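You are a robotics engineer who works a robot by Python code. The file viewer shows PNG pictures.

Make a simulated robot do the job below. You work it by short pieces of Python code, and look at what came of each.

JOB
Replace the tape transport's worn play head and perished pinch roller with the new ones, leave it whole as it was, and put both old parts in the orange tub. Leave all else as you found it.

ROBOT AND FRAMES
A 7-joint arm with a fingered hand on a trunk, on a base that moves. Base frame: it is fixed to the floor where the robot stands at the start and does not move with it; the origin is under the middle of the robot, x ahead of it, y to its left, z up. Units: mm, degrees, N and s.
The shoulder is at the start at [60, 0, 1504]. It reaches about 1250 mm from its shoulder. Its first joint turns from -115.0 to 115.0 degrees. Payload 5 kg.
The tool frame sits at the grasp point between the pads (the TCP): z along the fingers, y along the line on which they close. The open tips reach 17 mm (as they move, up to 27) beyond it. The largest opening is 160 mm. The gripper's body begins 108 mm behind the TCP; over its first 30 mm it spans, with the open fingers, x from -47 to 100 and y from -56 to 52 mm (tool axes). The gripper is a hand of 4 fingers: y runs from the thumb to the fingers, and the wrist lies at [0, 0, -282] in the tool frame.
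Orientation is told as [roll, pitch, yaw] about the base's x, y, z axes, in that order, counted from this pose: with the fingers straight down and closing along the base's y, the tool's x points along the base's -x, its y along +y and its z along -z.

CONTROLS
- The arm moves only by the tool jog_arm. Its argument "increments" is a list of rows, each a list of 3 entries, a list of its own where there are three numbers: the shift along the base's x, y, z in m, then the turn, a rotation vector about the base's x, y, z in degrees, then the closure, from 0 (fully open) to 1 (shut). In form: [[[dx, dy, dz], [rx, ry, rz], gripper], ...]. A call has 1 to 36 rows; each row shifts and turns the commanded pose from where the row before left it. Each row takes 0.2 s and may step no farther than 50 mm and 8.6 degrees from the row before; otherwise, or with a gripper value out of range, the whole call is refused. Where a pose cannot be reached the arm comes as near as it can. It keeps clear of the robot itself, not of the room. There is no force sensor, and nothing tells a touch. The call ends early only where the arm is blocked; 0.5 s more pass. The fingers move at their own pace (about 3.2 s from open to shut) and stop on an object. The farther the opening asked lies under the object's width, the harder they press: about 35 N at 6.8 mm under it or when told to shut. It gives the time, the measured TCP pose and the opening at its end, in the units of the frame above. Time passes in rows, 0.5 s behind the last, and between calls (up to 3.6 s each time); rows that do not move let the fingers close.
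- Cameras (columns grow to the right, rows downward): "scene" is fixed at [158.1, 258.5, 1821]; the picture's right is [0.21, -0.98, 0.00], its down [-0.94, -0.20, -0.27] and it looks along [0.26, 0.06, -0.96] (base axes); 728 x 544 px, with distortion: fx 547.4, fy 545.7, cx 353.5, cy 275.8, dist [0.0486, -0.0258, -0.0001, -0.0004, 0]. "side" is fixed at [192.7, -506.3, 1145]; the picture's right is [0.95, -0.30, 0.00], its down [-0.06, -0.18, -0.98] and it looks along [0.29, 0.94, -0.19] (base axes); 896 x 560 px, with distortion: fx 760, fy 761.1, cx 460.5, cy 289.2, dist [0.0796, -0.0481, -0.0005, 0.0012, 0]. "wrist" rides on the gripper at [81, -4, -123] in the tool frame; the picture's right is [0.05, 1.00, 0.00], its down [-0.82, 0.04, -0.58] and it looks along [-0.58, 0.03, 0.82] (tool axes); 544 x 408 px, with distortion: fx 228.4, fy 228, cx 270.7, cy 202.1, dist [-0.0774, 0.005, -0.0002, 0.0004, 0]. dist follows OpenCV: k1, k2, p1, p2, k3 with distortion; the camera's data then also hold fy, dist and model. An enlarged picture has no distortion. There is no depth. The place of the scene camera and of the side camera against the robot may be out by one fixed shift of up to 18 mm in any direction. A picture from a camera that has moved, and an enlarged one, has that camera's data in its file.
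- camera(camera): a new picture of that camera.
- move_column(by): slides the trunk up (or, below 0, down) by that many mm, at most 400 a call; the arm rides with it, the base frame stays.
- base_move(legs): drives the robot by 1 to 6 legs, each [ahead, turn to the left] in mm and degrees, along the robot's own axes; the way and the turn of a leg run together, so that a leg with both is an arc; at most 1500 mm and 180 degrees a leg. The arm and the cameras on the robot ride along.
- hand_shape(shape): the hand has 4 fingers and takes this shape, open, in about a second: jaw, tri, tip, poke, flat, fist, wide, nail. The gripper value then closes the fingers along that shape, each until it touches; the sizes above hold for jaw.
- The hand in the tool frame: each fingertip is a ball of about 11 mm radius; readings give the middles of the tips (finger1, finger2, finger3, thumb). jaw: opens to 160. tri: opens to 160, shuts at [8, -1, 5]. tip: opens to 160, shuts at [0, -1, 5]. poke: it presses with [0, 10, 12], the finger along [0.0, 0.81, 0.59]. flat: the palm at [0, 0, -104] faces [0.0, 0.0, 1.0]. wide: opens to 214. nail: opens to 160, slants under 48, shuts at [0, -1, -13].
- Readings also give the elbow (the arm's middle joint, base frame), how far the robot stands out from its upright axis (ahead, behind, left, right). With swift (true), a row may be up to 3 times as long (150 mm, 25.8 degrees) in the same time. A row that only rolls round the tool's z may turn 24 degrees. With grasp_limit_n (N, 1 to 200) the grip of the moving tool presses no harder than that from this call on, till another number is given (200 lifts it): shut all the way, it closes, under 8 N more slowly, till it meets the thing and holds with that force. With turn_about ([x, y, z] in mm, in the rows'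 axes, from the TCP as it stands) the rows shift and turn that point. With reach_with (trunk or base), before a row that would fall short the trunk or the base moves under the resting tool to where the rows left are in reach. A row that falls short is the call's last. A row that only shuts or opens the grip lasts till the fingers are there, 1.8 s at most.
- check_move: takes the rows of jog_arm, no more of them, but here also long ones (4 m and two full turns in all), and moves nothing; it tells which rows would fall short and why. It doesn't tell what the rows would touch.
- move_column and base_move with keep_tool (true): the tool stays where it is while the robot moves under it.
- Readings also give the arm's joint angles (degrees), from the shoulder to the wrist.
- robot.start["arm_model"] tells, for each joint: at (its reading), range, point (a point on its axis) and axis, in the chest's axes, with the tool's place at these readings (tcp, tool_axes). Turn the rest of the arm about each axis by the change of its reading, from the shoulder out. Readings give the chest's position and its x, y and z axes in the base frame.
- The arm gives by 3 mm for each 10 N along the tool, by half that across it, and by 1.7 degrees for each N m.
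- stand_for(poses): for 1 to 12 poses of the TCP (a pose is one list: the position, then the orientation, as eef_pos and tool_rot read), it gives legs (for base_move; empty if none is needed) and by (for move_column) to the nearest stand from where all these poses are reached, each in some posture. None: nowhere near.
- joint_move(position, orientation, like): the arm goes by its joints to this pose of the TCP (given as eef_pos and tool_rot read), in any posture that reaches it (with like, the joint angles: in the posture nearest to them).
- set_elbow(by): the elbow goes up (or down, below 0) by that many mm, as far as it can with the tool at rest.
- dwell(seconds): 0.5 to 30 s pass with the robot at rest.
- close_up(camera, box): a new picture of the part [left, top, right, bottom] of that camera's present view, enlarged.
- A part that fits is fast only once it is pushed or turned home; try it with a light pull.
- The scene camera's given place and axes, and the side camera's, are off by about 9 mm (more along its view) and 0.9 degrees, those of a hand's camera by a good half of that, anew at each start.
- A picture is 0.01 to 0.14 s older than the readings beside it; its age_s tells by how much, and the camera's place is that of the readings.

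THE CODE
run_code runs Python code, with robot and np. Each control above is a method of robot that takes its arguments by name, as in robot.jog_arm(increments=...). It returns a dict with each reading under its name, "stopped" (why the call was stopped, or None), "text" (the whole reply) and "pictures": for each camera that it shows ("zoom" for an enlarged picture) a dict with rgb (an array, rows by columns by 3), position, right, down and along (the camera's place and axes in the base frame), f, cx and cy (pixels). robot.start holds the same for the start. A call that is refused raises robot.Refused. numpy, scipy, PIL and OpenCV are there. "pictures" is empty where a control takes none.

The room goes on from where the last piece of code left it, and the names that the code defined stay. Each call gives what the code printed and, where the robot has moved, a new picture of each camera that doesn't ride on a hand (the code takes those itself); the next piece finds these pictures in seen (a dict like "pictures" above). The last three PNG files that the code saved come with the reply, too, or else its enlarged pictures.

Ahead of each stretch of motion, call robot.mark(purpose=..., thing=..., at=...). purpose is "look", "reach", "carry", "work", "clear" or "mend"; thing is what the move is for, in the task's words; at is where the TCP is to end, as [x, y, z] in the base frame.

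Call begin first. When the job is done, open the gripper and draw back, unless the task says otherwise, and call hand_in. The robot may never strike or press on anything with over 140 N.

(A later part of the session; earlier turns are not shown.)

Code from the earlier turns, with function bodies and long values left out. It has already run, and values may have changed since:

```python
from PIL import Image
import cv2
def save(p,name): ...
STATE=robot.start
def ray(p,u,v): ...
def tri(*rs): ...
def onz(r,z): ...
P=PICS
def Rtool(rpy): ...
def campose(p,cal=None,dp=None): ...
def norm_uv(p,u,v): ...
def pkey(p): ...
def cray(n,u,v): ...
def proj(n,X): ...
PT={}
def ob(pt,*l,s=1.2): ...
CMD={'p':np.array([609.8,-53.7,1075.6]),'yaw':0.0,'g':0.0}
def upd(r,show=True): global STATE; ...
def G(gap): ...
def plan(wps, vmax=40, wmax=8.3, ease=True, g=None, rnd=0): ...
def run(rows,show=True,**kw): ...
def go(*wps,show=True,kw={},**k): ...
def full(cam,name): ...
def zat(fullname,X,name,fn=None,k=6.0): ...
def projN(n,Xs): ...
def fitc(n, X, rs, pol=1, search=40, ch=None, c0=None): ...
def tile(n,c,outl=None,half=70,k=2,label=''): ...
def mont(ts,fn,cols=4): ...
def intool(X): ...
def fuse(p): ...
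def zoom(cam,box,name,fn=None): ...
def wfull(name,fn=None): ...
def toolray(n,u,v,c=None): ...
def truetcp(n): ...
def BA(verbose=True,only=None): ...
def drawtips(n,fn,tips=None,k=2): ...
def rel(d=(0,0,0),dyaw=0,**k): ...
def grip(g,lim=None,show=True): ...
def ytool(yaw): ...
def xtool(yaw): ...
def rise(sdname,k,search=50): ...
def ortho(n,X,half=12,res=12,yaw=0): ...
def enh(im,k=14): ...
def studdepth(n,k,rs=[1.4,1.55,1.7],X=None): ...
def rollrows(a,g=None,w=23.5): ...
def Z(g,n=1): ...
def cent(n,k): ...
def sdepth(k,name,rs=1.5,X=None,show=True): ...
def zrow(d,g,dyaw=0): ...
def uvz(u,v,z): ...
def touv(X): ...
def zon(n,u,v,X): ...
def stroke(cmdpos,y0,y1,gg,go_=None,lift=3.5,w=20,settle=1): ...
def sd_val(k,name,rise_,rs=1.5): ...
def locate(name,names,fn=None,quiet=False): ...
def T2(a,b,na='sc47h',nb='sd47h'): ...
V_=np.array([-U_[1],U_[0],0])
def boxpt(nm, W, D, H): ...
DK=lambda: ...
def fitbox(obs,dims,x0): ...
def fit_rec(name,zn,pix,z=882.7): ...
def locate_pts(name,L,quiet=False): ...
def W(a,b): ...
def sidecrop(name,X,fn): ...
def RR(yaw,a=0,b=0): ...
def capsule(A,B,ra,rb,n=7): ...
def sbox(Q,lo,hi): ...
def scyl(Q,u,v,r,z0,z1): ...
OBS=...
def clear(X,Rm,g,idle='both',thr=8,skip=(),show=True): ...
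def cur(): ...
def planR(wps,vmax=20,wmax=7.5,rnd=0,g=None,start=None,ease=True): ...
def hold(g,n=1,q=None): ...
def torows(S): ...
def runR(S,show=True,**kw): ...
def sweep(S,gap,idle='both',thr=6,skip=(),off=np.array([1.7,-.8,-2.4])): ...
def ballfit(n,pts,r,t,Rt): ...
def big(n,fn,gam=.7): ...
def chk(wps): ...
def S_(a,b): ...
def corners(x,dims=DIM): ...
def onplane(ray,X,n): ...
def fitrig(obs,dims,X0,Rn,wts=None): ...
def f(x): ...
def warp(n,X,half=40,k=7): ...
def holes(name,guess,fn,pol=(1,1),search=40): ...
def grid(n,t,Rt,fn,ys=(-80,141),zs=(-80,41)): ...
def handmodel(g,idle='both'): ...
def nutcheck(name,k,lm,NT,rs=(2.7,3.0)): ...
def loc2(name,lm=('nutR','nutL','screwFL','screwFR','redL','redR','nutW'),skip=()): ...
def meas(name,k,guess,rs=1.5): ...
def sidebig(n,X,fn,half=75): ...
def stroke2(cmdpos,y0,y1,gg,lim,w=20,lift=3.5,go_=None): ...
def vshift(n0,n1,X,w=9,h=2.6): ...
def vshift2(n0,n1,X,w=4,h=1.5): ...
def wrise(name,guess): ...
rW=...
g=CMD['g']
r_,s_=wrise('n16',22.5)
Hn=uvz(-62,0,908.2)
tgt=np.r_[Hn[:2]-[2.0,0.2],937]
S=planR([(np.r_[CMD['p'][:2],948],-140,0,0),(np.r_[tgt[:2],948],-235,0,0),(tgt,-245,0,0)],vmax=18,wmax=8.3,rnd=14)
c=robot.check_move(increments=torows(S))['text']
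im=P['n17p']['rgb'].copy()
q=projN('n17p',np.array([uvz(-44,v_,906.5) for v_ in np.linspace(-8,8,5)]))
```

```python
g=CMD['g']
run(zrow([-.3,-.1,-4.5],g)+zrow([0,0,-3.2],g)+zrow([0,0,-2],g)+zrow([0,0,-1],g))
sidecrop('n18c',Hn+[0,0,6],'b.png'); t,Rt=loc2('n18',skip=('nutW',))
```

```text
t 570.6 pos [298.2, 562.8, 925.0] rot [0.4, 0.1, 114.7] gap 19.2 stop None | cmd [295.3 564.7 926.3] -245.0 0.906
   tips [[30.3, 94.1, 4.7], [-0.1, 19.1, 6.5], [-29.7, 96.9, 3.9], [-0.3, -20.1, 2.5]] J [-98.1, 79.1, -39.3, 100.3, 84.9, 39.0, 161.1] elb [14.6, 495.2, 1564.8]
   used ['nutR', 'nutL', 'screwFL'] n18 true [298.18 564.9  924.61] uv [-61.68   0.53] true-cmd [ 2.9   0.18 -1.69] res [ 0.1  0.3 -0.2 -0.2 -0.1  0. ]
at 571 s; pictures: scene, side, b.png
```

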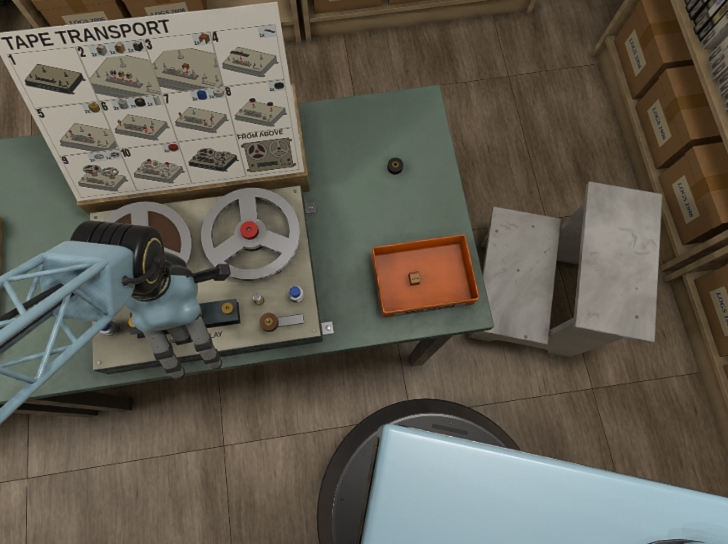

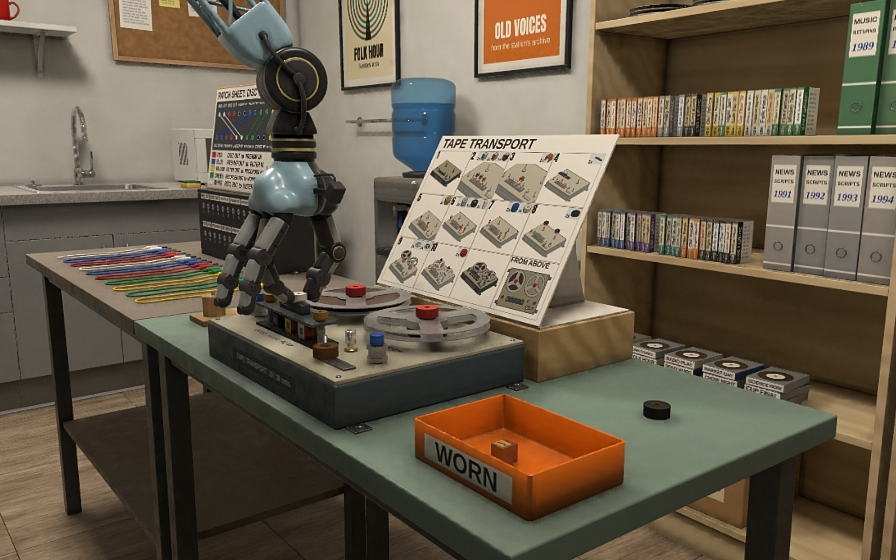

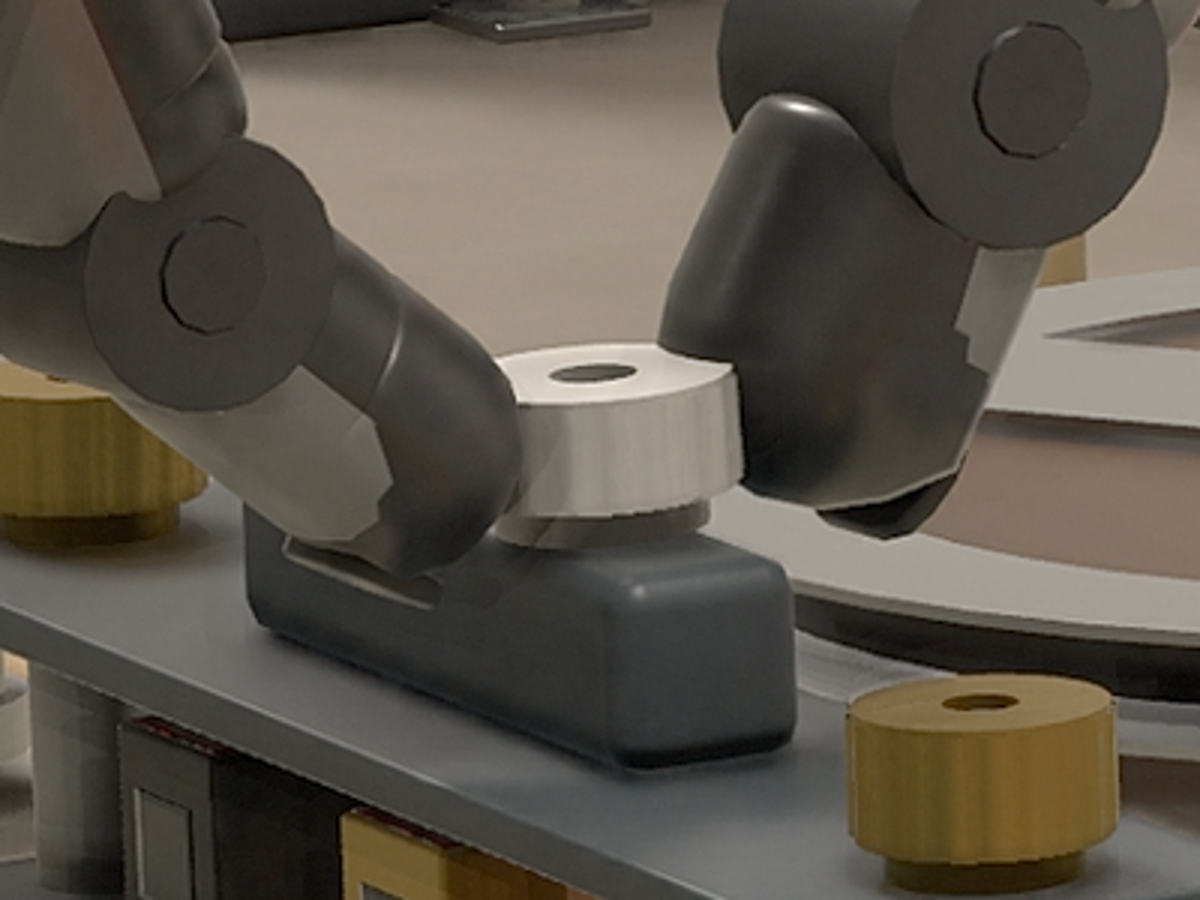

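```python
for y in (-255,-262,-268,-274,-280,-286):
    print(y,end=' '); clear(np.r_[PT['nutW'][:2],881],RR(y,0,-1.2),42,'both',thr=9,skip=('nutW','oldroller'))
print('nail')
sh=STATE['shape']; STATE['shape']='nail'
for y in (-255,-262,-268,-274,-280,-286):
    print(y,end=' '); clear(np.r_[PT['nutW'][:2],864.5],RR(y,0,0),42,'both',thr=9,skip=('nutW','oldroller'))
STATE['shape']=sh
```

```text
-255 [(-1.2, 'thumb', 'capstan'), (1.7, 'thumb', 'deck'), (2.9, 'finger', 'deck')]
-262 [(1.7, 'thumb', 'deck'), (2.9, 'finger', 'deck'), (3.5, 'thumb', 'capstan')]
-268 [(1.7, 'thumb', 'deck'), (2.9, 'finger', 'deck'), (7.5, 'thumb', 'capstan')]
-274 [(1.7, 'thumb', 'deck'), (2.9, 'finger', 'deck')]
-280 [(1.7, 'thumb', 'deck'), (2.9, 'finger', 'deck'), (7.5, 'thumb', 'blueR'), (7.9, 'thumb', 'blueRf')]
-286 [(1.7, 'thumb', 'deck'), (2.9, 'finger', 'deck'), (4.1, 'thumb', 'blueR'), (5.4, 'thumb', 'blueRf')]
nail
-255 [(-1.8, 'thumb', 'capstan'), (2.1, 'thumb', 'reelR'), (4.0, 'finger', 'deck'), (4.2, 'thumb', 'deck')]
-262 [(3.4, 'thumb', 'capstan'), (4.0, 'finger', 'deck'), (4.2, 'thumb', 'deck'), (4.8, 'thumb', 'reelR')]
-268 [(4.0, 'finger', 'deck'), (4.2, 'thumb', 'deck'), (7.8, 'thumb', 'capstan'), (8.1, 'thumb', 'reelR'), (9.0, 'thumb', 'blueRf')]
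-274 [(2.7, 'thumb', 'blueRf'), (4.0, 'finger', 'deck'), (4.2, 'thumb', 'deck'), (7.0, 'thumb', 'blueR')]
-280 [(-3.6, 'thumb', 'blueRf'), (0.4, 'thumb', 'blueR'), (4.0, 'finger', 'deck'), (4.2, 'thumb', 'deck')]
-286 [(-9.7, 'thumb', 'blueRf'), (-6.4, 'thumb', 'blueR'), (4.0, 'finger', 'deck'), (4.2, 'thumb', 'deck')]
at 571 s; pictures: none, as the robot has not moved
```

```python
gR=G(42)
robot.mark(purpose='reach',thing='perished pinch roller',at=[315.5,437.1,881])
OBS['nutW']=('c',-62,0,11,908,920.4); OBS['studW']=('c',64,-28,3,862,890.7)
S=hold(G(33),1)
S+=planR([(np.r_[CMD['p'][:2],954],-245,0,0),([313.0,437.6,950],-272,0,-1.2),([313.0,437.6,912],-274,0,-1.2)],vmax=18,wmax=6,rnd=10,g=gR)
sweep(S[2:],42,thr=7)
c=robot.check_move(increments=torows(S))['text']; print(c[:100]); assert c.startswith('every')
runR(S)
t,Rt=loc2('n19',skip=('nutW',))
zoom('wrist',[190,110,360,250],'n19p'); Image.fromarray(P['n19p']['rgb']).save('a.png')
sidecrop('n19c',uvz(20,-10,895),'b.png')
```

```text
12 rows []
every row is in reach
fingertips at the last pose, as now bent (base frame): [[219.0, 413.0, 907.0],
t 574.8 pos [314.0, 436.5, 911.3] rot [1.4, -0.1, 86.0] gap 41.5 stop None | cmd [313.  437.6 912. ] -274.0 0.738
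   tips [[30.0, 125.0, -15.5], [-0.2, 32.4, 5.9], [-29.6, 124.9, -14.9], [0.0, -34.3, 3.8]] J [-90.0, 76.4, -33.2, 114.2, 101.7, 34.4, 161.3] elb [79.1, 495.0, 1581.5]
   used ['nutR', 'nutL', 'screwFL', 'screwFR', 'redL'] n19 true [314.92 437.07 910.99] uv [ 63.94 -28.48] true-cmd [ 1.92 -0.53 -1.01] res [ 0.3  0.6 -0.5 -0.8 -0.   0.4 -0.1 -0.1  0.2 -0.1]
at 575 s; pictures: scene, side, a.png, b.png
```

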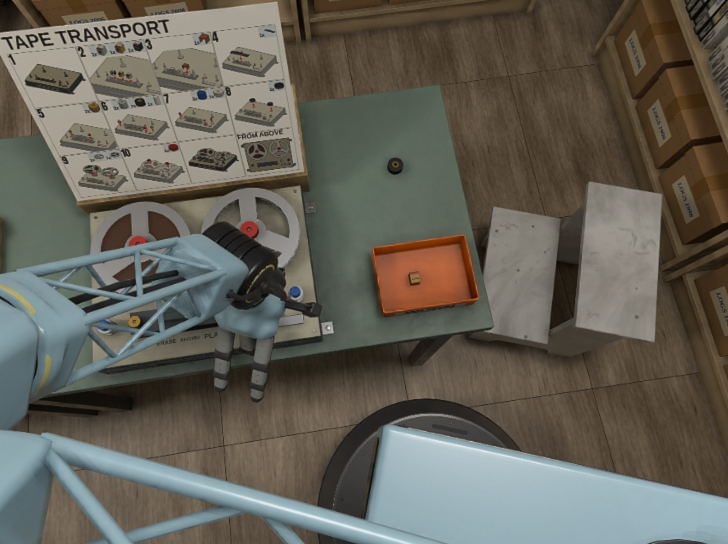

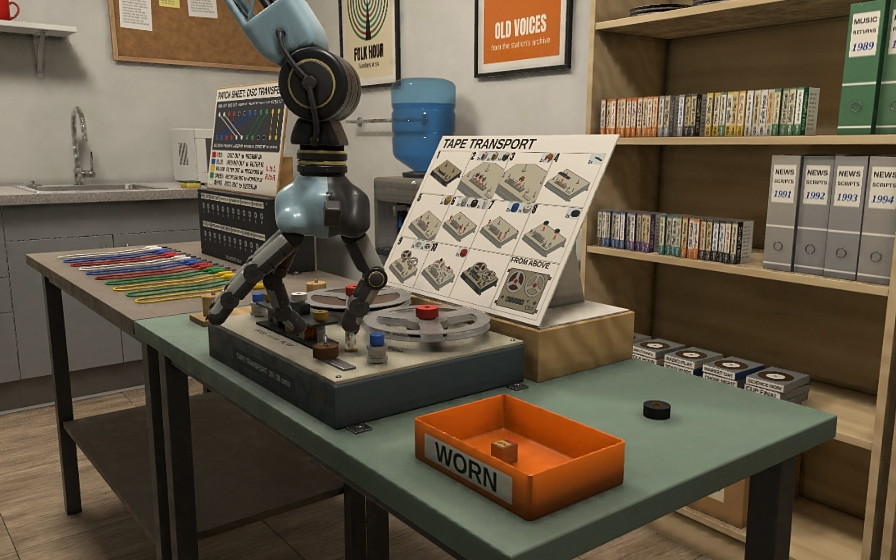

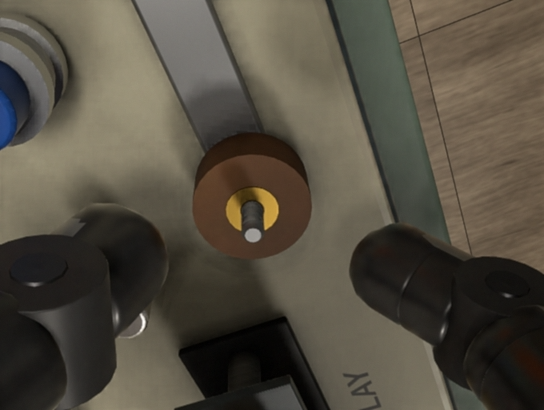

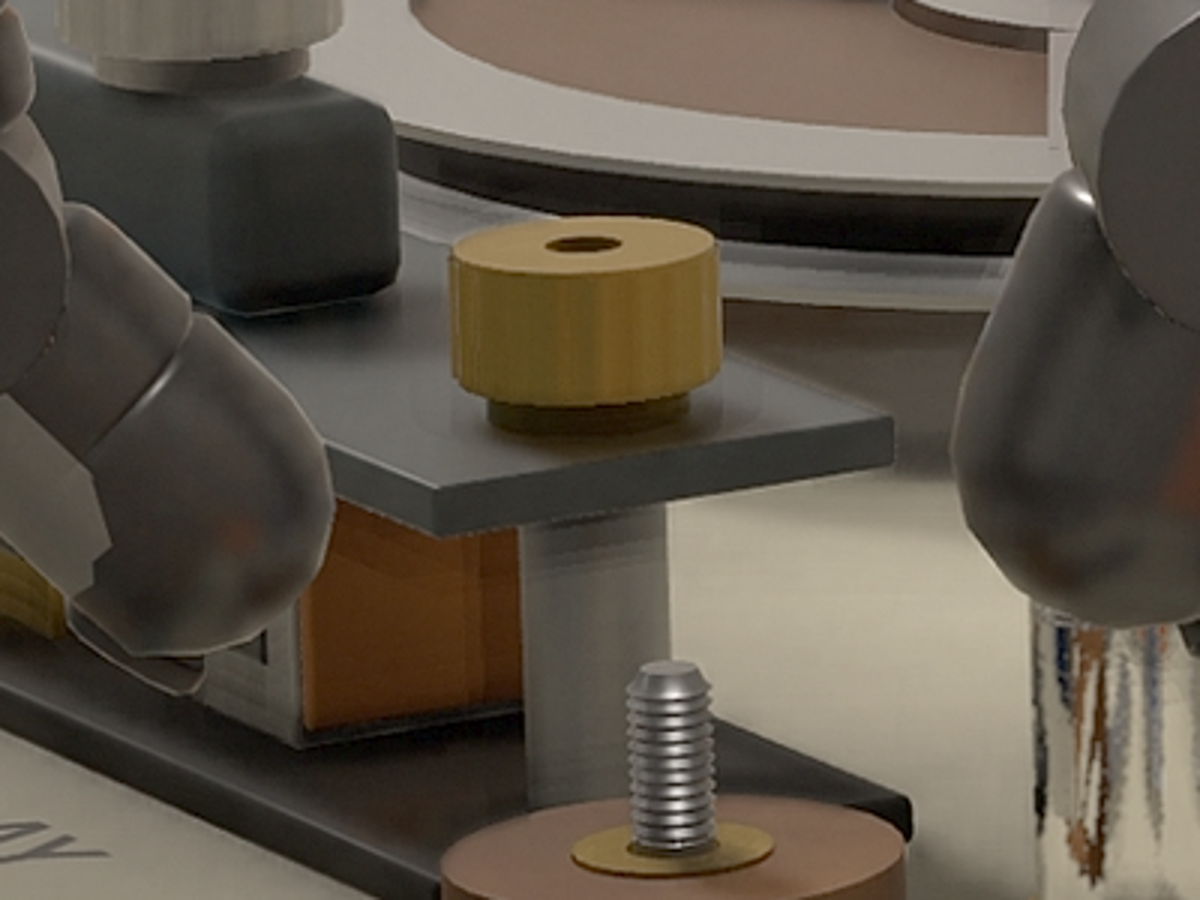

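```python
S=planR([([313.3,437.6,883.3],-274,0,-1.2)],vmax=8,g=gR)
runR(S)
z=STATE['eef_pos'][2]; assert 879.5<z<883, z
runR(hold(G(24),1),grasp_limit_n=10)
t,Rt=loc2('n20',skip=('nutW',))
zoom('wrist',[190,130,360,260],'n20p'); Image.fromarray(P['n20p']['rgb']).save('a.png')
sidecrop('n20c',PT['nutW']-[0,0,15],'b.png')
```

```text
t 576.2 pos [316.0, 437.1, 881.1] rot [1.4, -0.1, 86.0] gap 41.5 stop None | cmd [313.3 437.6 883.3] -274.0 0.738
   tips [[30.0, 125.0, -15.5], [-0.2, 32.4, 5.9], [-29.6, 124.9, -14.9], [0.0, -34.3, 3.8]] J [-88.6, 79.2, -31.6, 111.6, 103.7, 33.4, 160.0] elb [89.9, 498.0, 1558.9]
t 577.6 pos [315.9, 437.1, 881.2] rot [1.4, -0.1, 86.0] gap 28.7 stop None | cmd [313.3 437.6 883.3] -274.0 0.85
   tips [[30.0, 113.5, -6.2], [-0.2, 25.3, 5.7], [-30.6, 112.4, -4.6], [0.3, -25.8, 4.7]] J [-88.6, 79.2, -31.6, 111.7, 103.8, 33.4, 160.0] elb [89.9, 498.0, 1558.9]
   used ['nutR', 'nutL', 'screwFR', 'redL', 'redR'] n20 true [316.93 436.94 881.  ] uv [ 64.75 -26.64] true-cmd [ 3.63 -0.66 -2.3 ] res [ 0.1  0.3 -0.4 -0.7 -0.  -0.2  0.2 -0.2 -0.1  0.4]
at 578 s; pictures: scene, side, a.png, b.png
```

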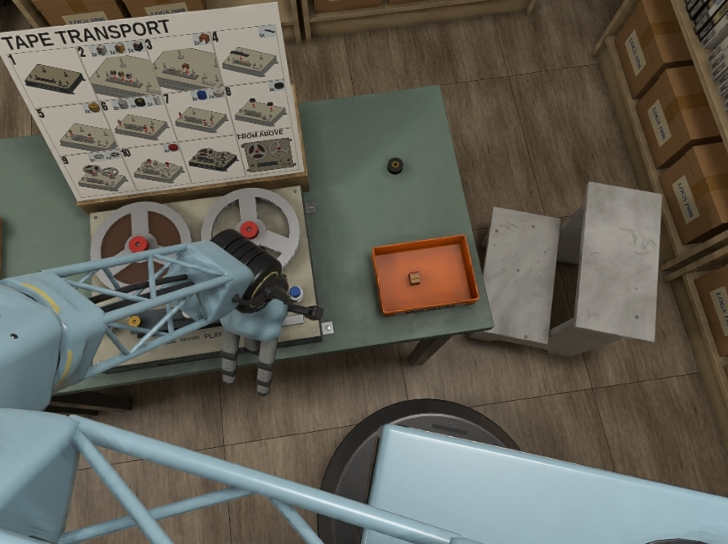

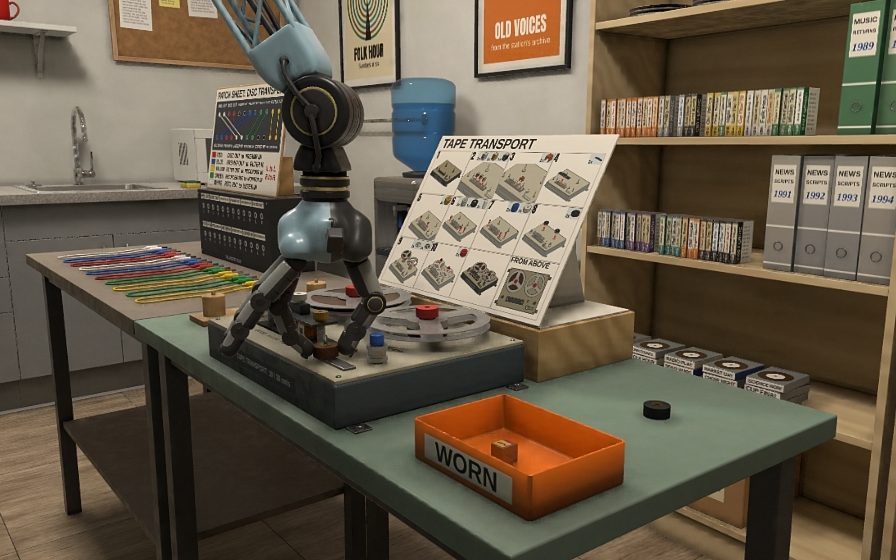

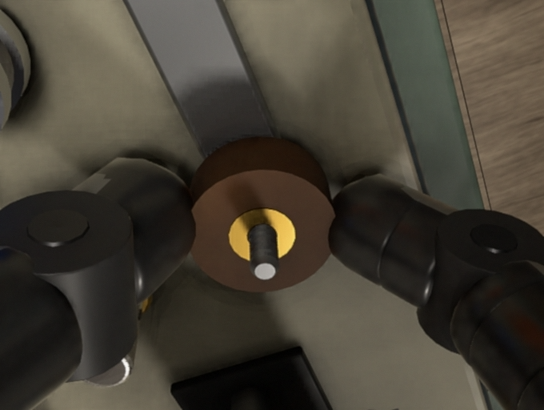

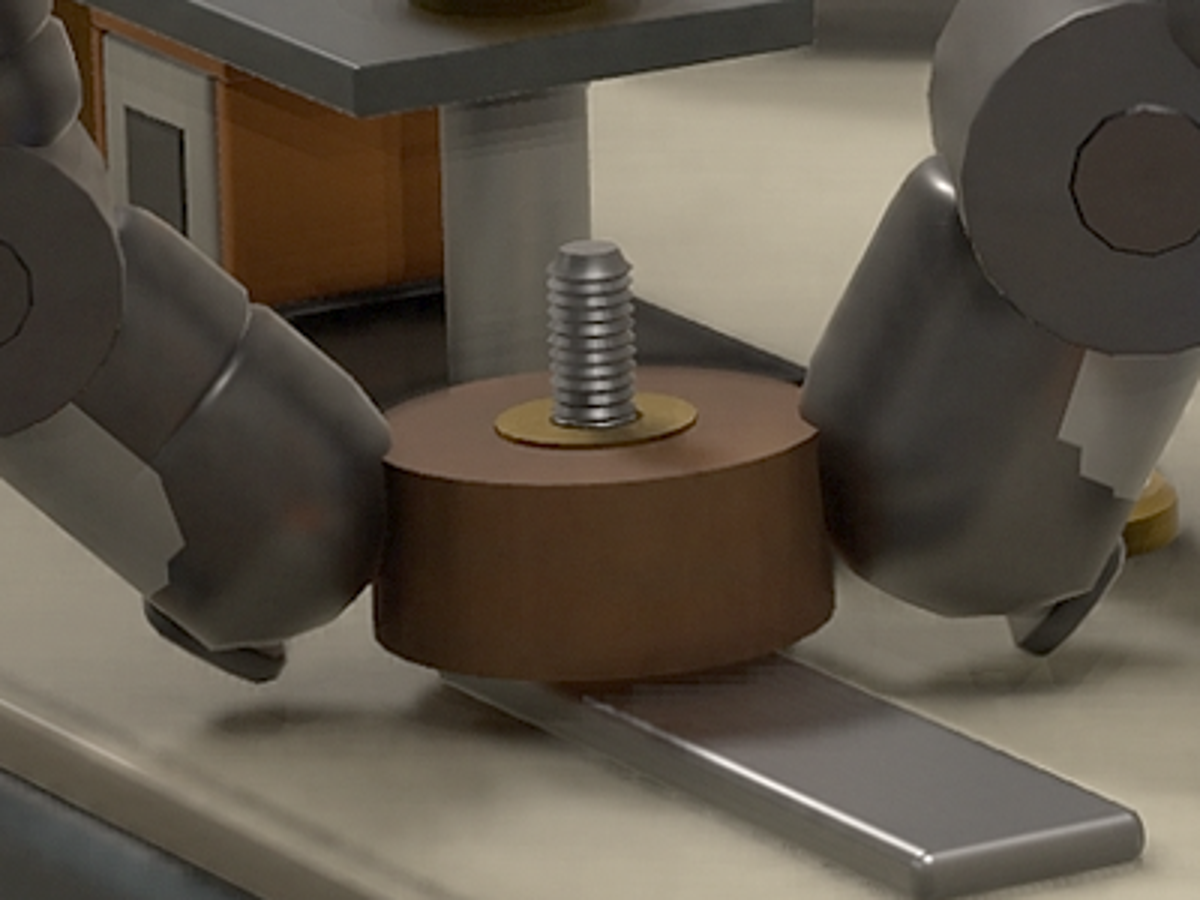

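```python
drop=uvz(392,28.5,823)
robot.mark(purpose='carry',thing='perished pinch roller',at=[round(x,1) for x in drop])
p=CMD['p'].copy()
S=[(np.r_[p+[-.7,.1,dz],-274,0,-1.2],CMD['g']) for dz in (2,5,9,14,20,26,32,38)]
runR(S)
sidecrop('n21c',PT['nutW']+[0,0,0],'b.png')
wfull('n21'); zoom('wrist',[190,130,360,260],'n21p'); Image.fromarray(P['n21p']['rgb']).save('a.png')
```

```text
t 579.6 pos [313.5, 435.1, 919.9] rot [1.4, -0.1, 86.0] gap 29.0 stop None | cmd [312.6 437.7 921.3] -274.0 0.85
   tips [[29.8, 97.9, 3.1], [-0.4, 23.4, 6.5], [-29.6, 95.4, 5.2], [0.3, -25.8, 4.7]] J [-89.7, 75.6, -33.1, 114.7, 101.3, 34.0, 161.1] elb [84.9, 496.3, 1593.0]
at 580 s; pictures: scene, side, b.png, a.png
```

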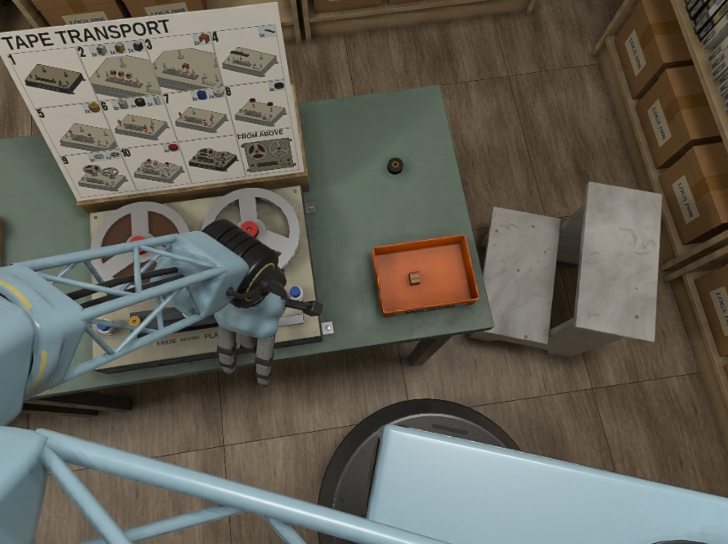

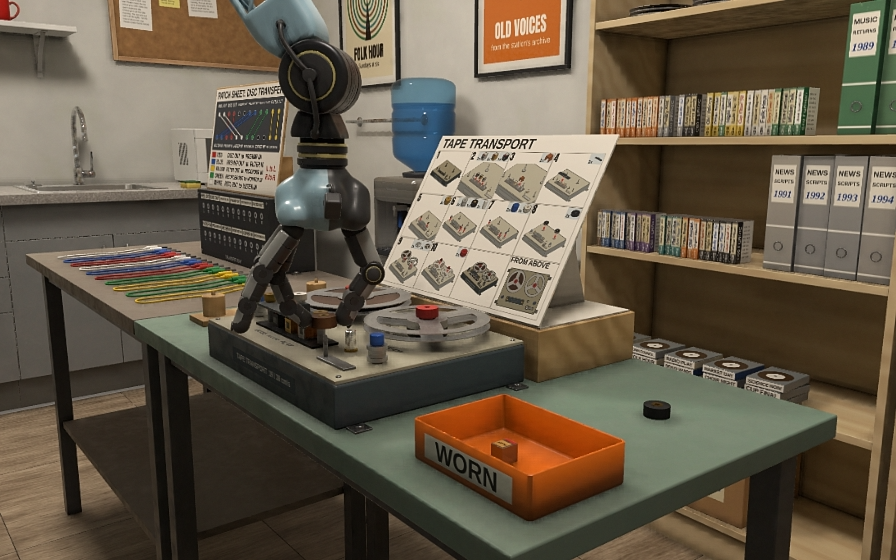

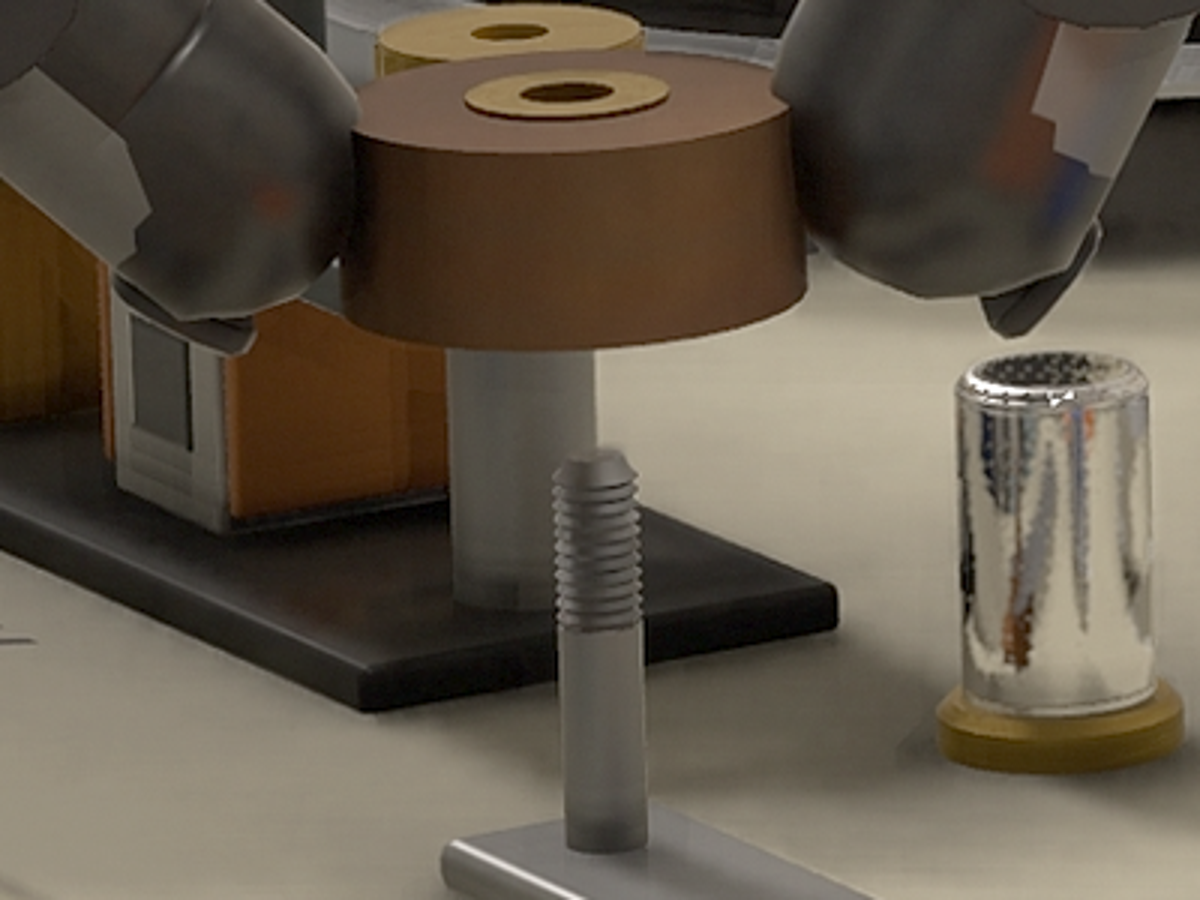

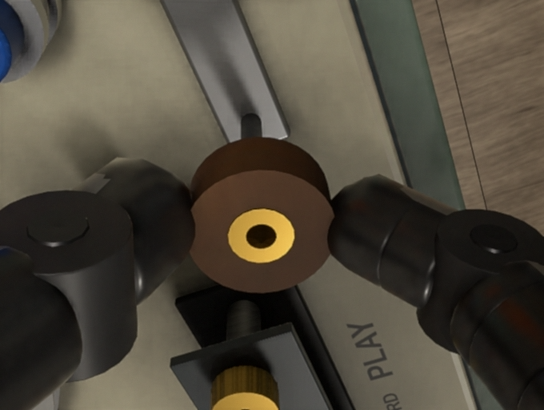

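```python
OBS.pop('oldroller',None); OBS['wornhead']=('b',(328,16,801),(352,41,822))
for y in (-240,-249.6,-260):
  for u_ in (385,392):
    print(y,u_,end=' '); clear(uvz(u_,28.5,823.3),RR(y,0,0),40,'both',thr=9)
offT=np.array([1.8,-.3,-2.3])
D=uvz(388,28.5,823.3)-offT
S1=planR([(np.r_[CMD['p'][:2],950],-272,0,-1),(np.r_[uvz(300,20,0)[:2],940],-255,0,0),(np.r_[D[:2],915],-249.6,0,0),(np.r_[D[:2],880],-249.6,0,0)],vmax=30,wmax=6,rnd=25)
sweep(S1,32,thr=20,skip=('studW',))
print(robot.check_move(increments=torows(S1))['text'][:80])
full('scene','sc22'); zat('sc22',uvz(360,28,810),'sc22z')
im=P['sc22z']['rgb'].copy()
for X in [uvz(268,-35.5,843),uvz(447,-35.5,843),uvz(447,94,843),uvz(268,94,843),uvz(340,28.5,821),uvz(388,28.5,802)]:
    x,y=proj('sc22z',X); cv2.circle(im,(int(x),int(y)),4,(0,255,0),-1)
Image.fromarray(im).save('a.png')
```

```text
-240 385 [(-1.1, 'finger', 'tubF'), (0.9, 'idle+1', 'tubF'), (2.4, 'thumb', 'tubB'), (4.4, 'finger', 'table'), (4.6, 'thumb', 'table'), (8.3, 'idle+1', 'tubR'), (8.6, 'idle+1', 'table'), (8.6, 'idle-1', 'table')]
-240 392 [(-1.1, 'finger', 'tubF'), (0.9, 'idle+1', 'tubF'), (2.4, 'thumb', 'tubB'), (3.7, 'idle+1', 'tubR'), (4.4, 'finger', 'table'), (4.6, 'thumb', 'table'), (8.6, 'idle+1', 'table'), (8.6, 'idle-1', 'table')]
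-249.6 385 [(-1.8, 'finger', 'tubF'), (1.8, 'thumb', 'tubB'), (4.4, 'finger', 'table'), (4.6, 'thumb', 'table'), (5.9, 'idle-1', 'tubF'), (6.0, 'idle+1', 'tubF'), (8.6, 'idle+1', 'table'), (8.6, 'idle-1', 'table')]
-249.6 392 [(-1.8, 'finger', 'tubF'), (1.8, 'thumb', 'tubB'), (4.4, 'finger', 'table'), (4.6, 'thumb', 'table'), (5.9, 'idle-1', 'tubF'), (6.0, 'idle+1', 'tubF'), (8.6, 'idle+1', 'table'), (8.6, 'idle-1', 'table')]
-260 385 [(-1.0, 'finger', 'tubF'), (0.4, 'idle-1', 'tubF'), (2.5, 'thumb', 'tubB'), (4.4, 'finger', 'table'), (4.6, 'thumb', 'table'), (8.6, 'idle+1', 'table'), (8.6, 'idle-1', 'table')]
-260 392 [(-1.0, 'finger', 'tubF'), (0.4, 'idle-1', 'tubF'), (2.5, 'thumb', 'tubB'), (4.4, 'finger', 'table'), (4.6, 'thumb', 'table'), (8.6, 'idle+1', 'table'), (8.6, 'idle-1', 'table')]
15 rows []
every row is in reach
fingertips at the last pose, as now bent (base frame): [[3
at 580 s; pictures: scene, side, a.png
```

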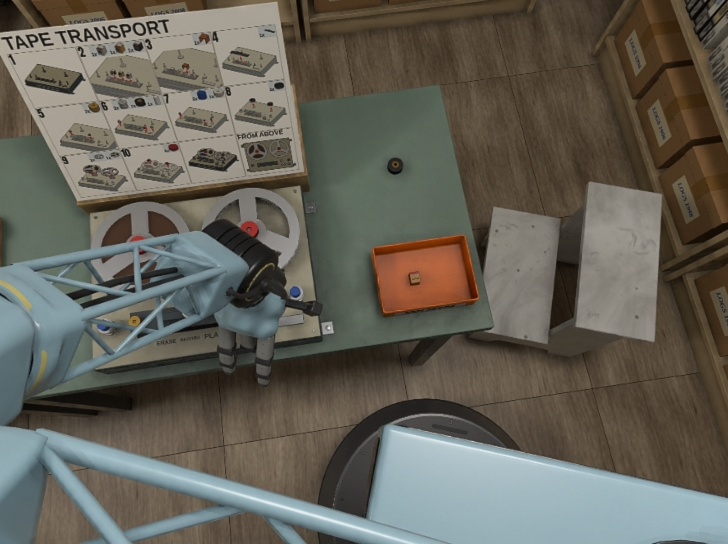

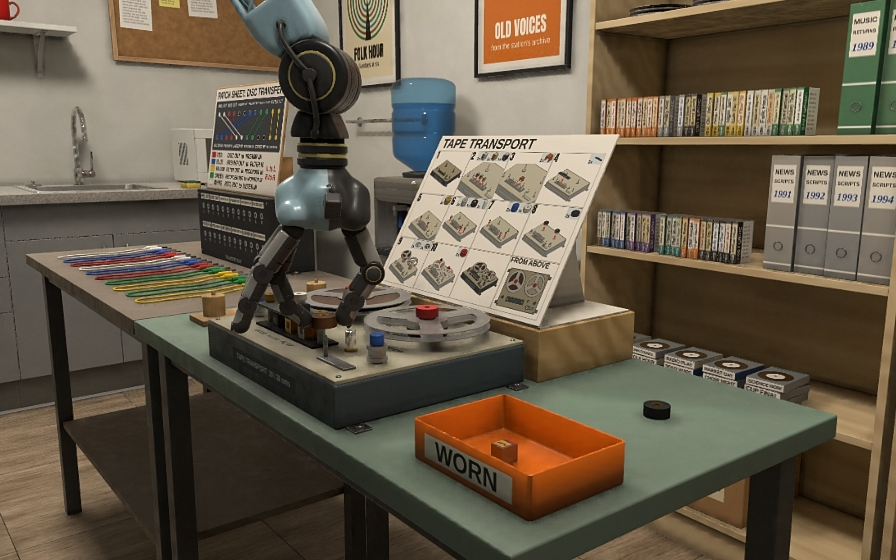

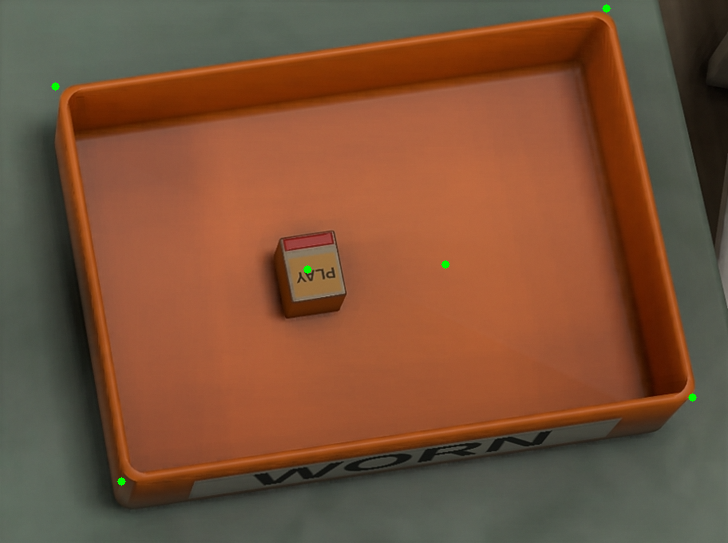

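```python
res=[]
for y in range(-300,-140,10):
    Rm=RR(y,0,0)
    for u_ in range(300,425,8):
        for v_ in range(-10,75,6):
            if np.hypot(max(abs(u_-340)-10,0),max(abs(v_-28.5)-12,0))<16+5: continue
            if u_>444-22 or u_<271+22 or v_<-32.5+22 or v_>91-22: continue
            o=clear(uvz(u_,v_,823.3),Rm,38,'both',thr=15,skip=('table',),show=False)
            res.append((o[0][0] if o else 15,y,u_,v_,o[:2]))
res.sort(key=lambda r:-r[0])
for r in res[:14]: print(r)
print([r for r in res if r[1]==-250][:2])
```

```text
(5.0, -210, 388, 26, [(5.0, 'idle+1', 'tubR'), (5.1, 'thumb', 'wornhead')])
(4.2, -210, 396, 26, [(4.2, 'finger', 'tubR'), (7.8, 'finger', 'tubF')])
(4.1, -220, 396, 32, [(4.1, 'idle+1', 'tubR'), (4.9, 'thumb', 'tubB')])
(3.6, -210, 388, 32, [(3.6, 'idle-1', 'tubF'), (5.0, 'idle+1', 'tubR')])
(3.6, -210, 396, 32, [(3.6, 'idle-1', 'tubF'), (4.2, 'finger', 'tubR')])
(3.4, -220, 404, 32, [(3.4, 'finger', 'tubR'), (4.9, 'thumb', 'tubB')])
(3.0, -220, 396, 26, [(3.0, 'finger', 'tubF'), (4.1, 'idle+1', 'tubF')])
(3.0, -220, 404, 26, [(3.0, 'finger', 'tubF'), (3.4, 'finger', 'tubR')])
(2.7, -150, 380, 68, [(2.7, 'finger', 'tubR'), (2.8, 'finger', 'tubB')])
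(2.3, -150, 380, 62, [(2.3, 'thumb', 'wornhead'), (2.7, 'finger', 'tubR')])
(2.2, -270, 308, 32, [(2.2, 'thumb', 'tubB'), (5.1, 'idle-1', 'tubF')])
(2.0, -230, 412, 32, [(2.0, 'thumb', 'tubB'), (3.3, 'finger', 'tubR')])
(2.0, -210, 388, 20, [(2.0, 'finger', 'tubF'), (2.3, 'thumb', 'wornhead')])
(2.0, -210, 396, 20, [(2.0, 'finger', 'tubF'), (4.2, 'finger', 'tubR')])
[(-0.3, -250, 300, 32, [(-0.3, 'thumb', 'tubB'), (2.5, 'finger', 'tubF')]), (-0.3, -250, 308, 32, [(-0.3, 'thumb', 'tubB'), (2.5, 'finger', 'tubF')])]
at 580 s; pictures: none, as the robot has not moved
```

```python
best=max(((clear(uvz(u_,v_,823.3),RR(y,0,0),38,'both',thr=15,skip=('table',),show=False)[0][0],y,u_,v_) for y in(-216,-213,-210,-207) for u_ in (388,390,392,394) for v_ in (25,27,29)))
print(best); _,yT,uT,vT=best
D=uvz(uT,vT,823.3)-offT
S1=planR([(np.r_[CMD['p'][:2],950],-270,0,-1),(np.r_[uvz(300,20,0)[:2],940],-228,0,0),(np.r_[D[:2],915],yT,0,0),(np.r_[D[:2],882],yT,0,0)],vmax=28,wmax=6,rnd=25)
sweep(S1,32,thr=18,skip=('studW',))
c=robot.check_move(increments=torows(S1))['text']; assert c.startswith('every')
runR(S1)
wfull('n23'); im=cv2.resize(P['n23']['rgb'],None,fx=2,fy=2,interpolation=cv2.INTER_CUBIC)
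def rim(u0,u1,v0,v1,z): 
    t=np.linspace(0,1,14); return np.array([uvz(u0+(u1-u0)*a,v,z) for a in t for v in(v0,v1)]+[uvz(u,v0+(v1-v0)*a,z) for a in t for u in(u0,u1)])
for x,y in projN('n23',np.r_[rim(271,444,-32.5,91,843),[uvz(340,28.5,821)]]):
    if abs(x)<2000 and abs(y)<2000: cv2.circle(im,(int(2*x+.5),int(2*y+.5)),2,(0,255,0),-1)
Image.fromarray(im).save('a.png')
```

```text
(8.0, -210, 392, 27)
16 rows []
t 583.5 pos [482.0, 147.3, 881.5] rot [0.2, 0.1, 149.9] gap 29.0 stop None | cmd [479.8 149.4 882. ] -210.0 0.85
   tips [[30.3, 98.2, 4.4], [-0.4, 23.4, 6.5], [-29.6, 95.4, 5.2], [0.3, -25.8, 4.7]] J [-71.6, 97.4, -49.5, 118.9, 119.3, 59.8, 62.3] elb [242.9, 457.0, 1411.6]
at 583 s; pictures: scene, side, a.png
```

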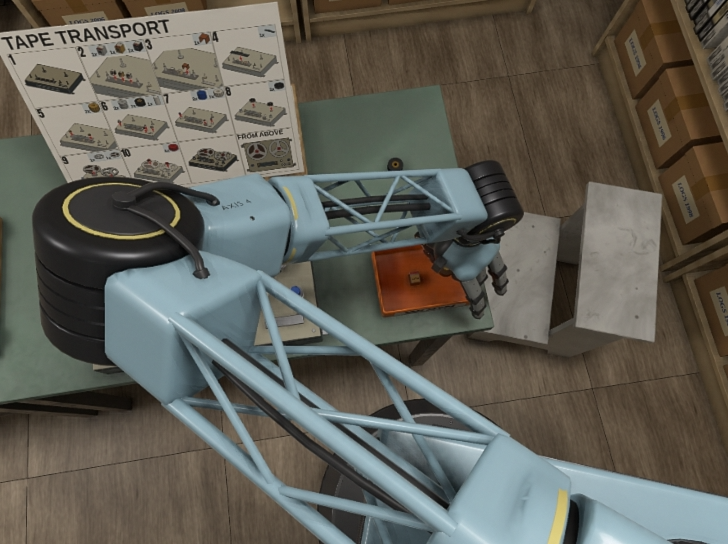

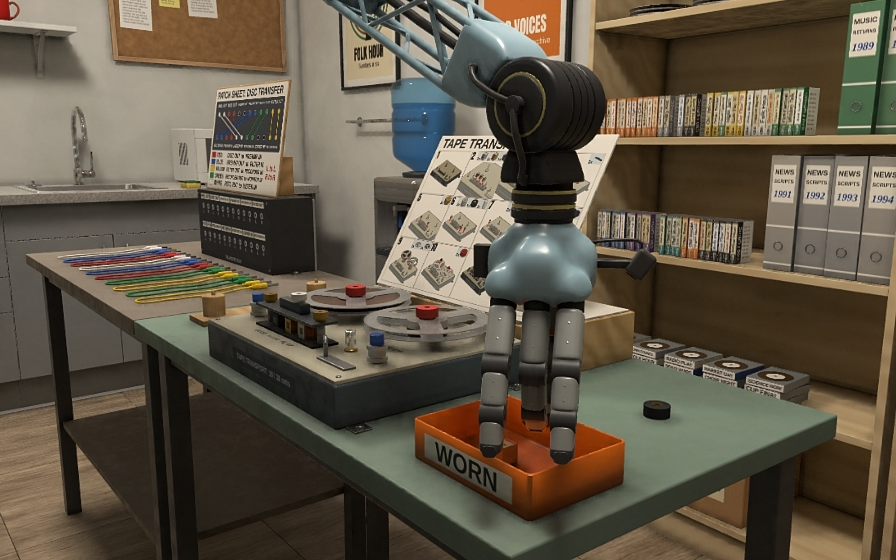

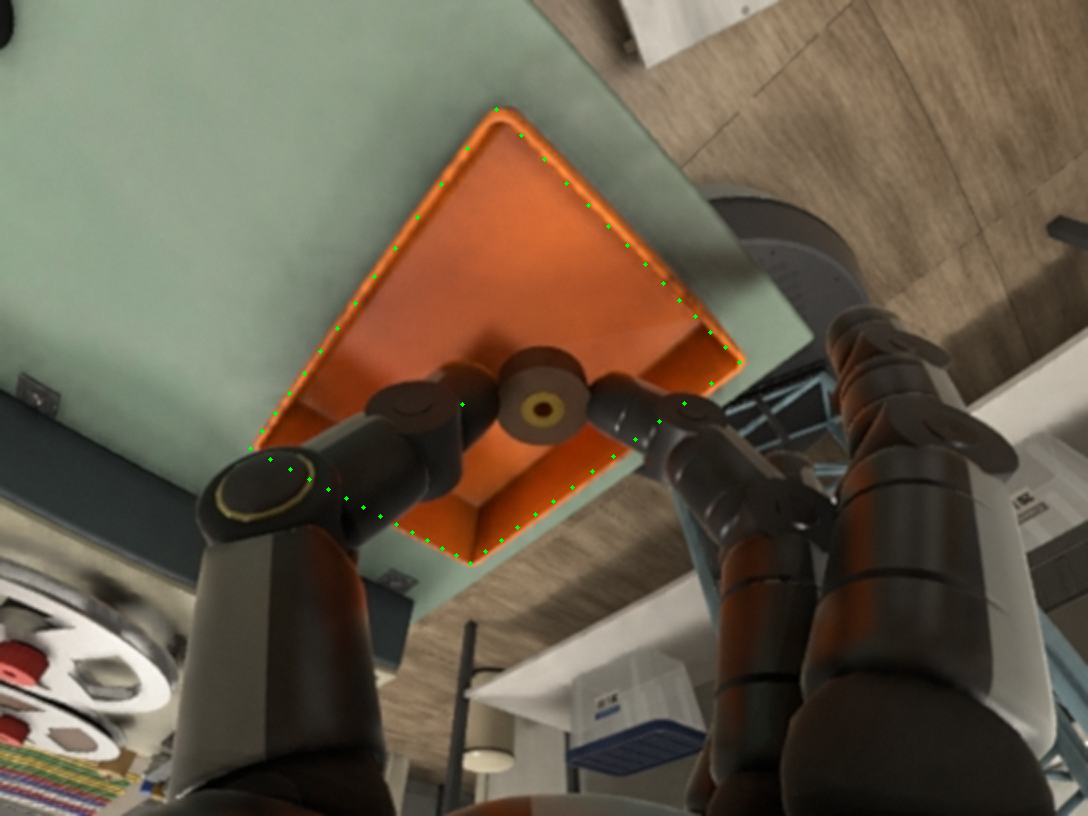

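```python
D2=np.r_[D[:2]-1.2*V_[:2],824.6]
S=planR([(D2,yT,0,0)],vmax=9)
runR(S)
z=STATE['eef_pos'][2]; assert 821<z<826,z
runR(hold(G(37),2))
wfull('n24'); zoom('wrist',[170,110,380,270],'n24p'); Image.fromarray(P['n24p']['rgb']).save('a.png')
```

```text
t 585.7 pos [481.0, 147.2, 822.9] rot [0.2, 0.1, 149.8] gap 29.0 stop None | cmd [478.6 149.  824.6] -210.0 0.85
   tips [[30.3, 98.2, 4.4], [-0.4, 23.4, 6.5], [-29.6, 95.4, 5.2], [0.3, -25.8, 4.7]] J [-65.9, 97.5, -42.4, 113.5, 121.6, 51.5, 58.4] elb [285.0, 436.5, 1407.5]
t 587.4 pos [481.0, 147.1, 823.1] rot [0.2, 0.1, 149.8] gap 37.5 stop None | cmd [478.6 149.  824.6] -210.0 0.769
   tips [[29.9, 118.7, -10.1], [0.2, 28.7, 5.5], [-30.6, 121.1, -10.3], [0.0, -31.0, 3.7]] J [-65.9, 97.5, -42.4, 113.5, 121.5, 51.5, 58.4] elb [285.0, 436.5, 1407.5]
at 587 s; pictures: scene, side, a.png
```

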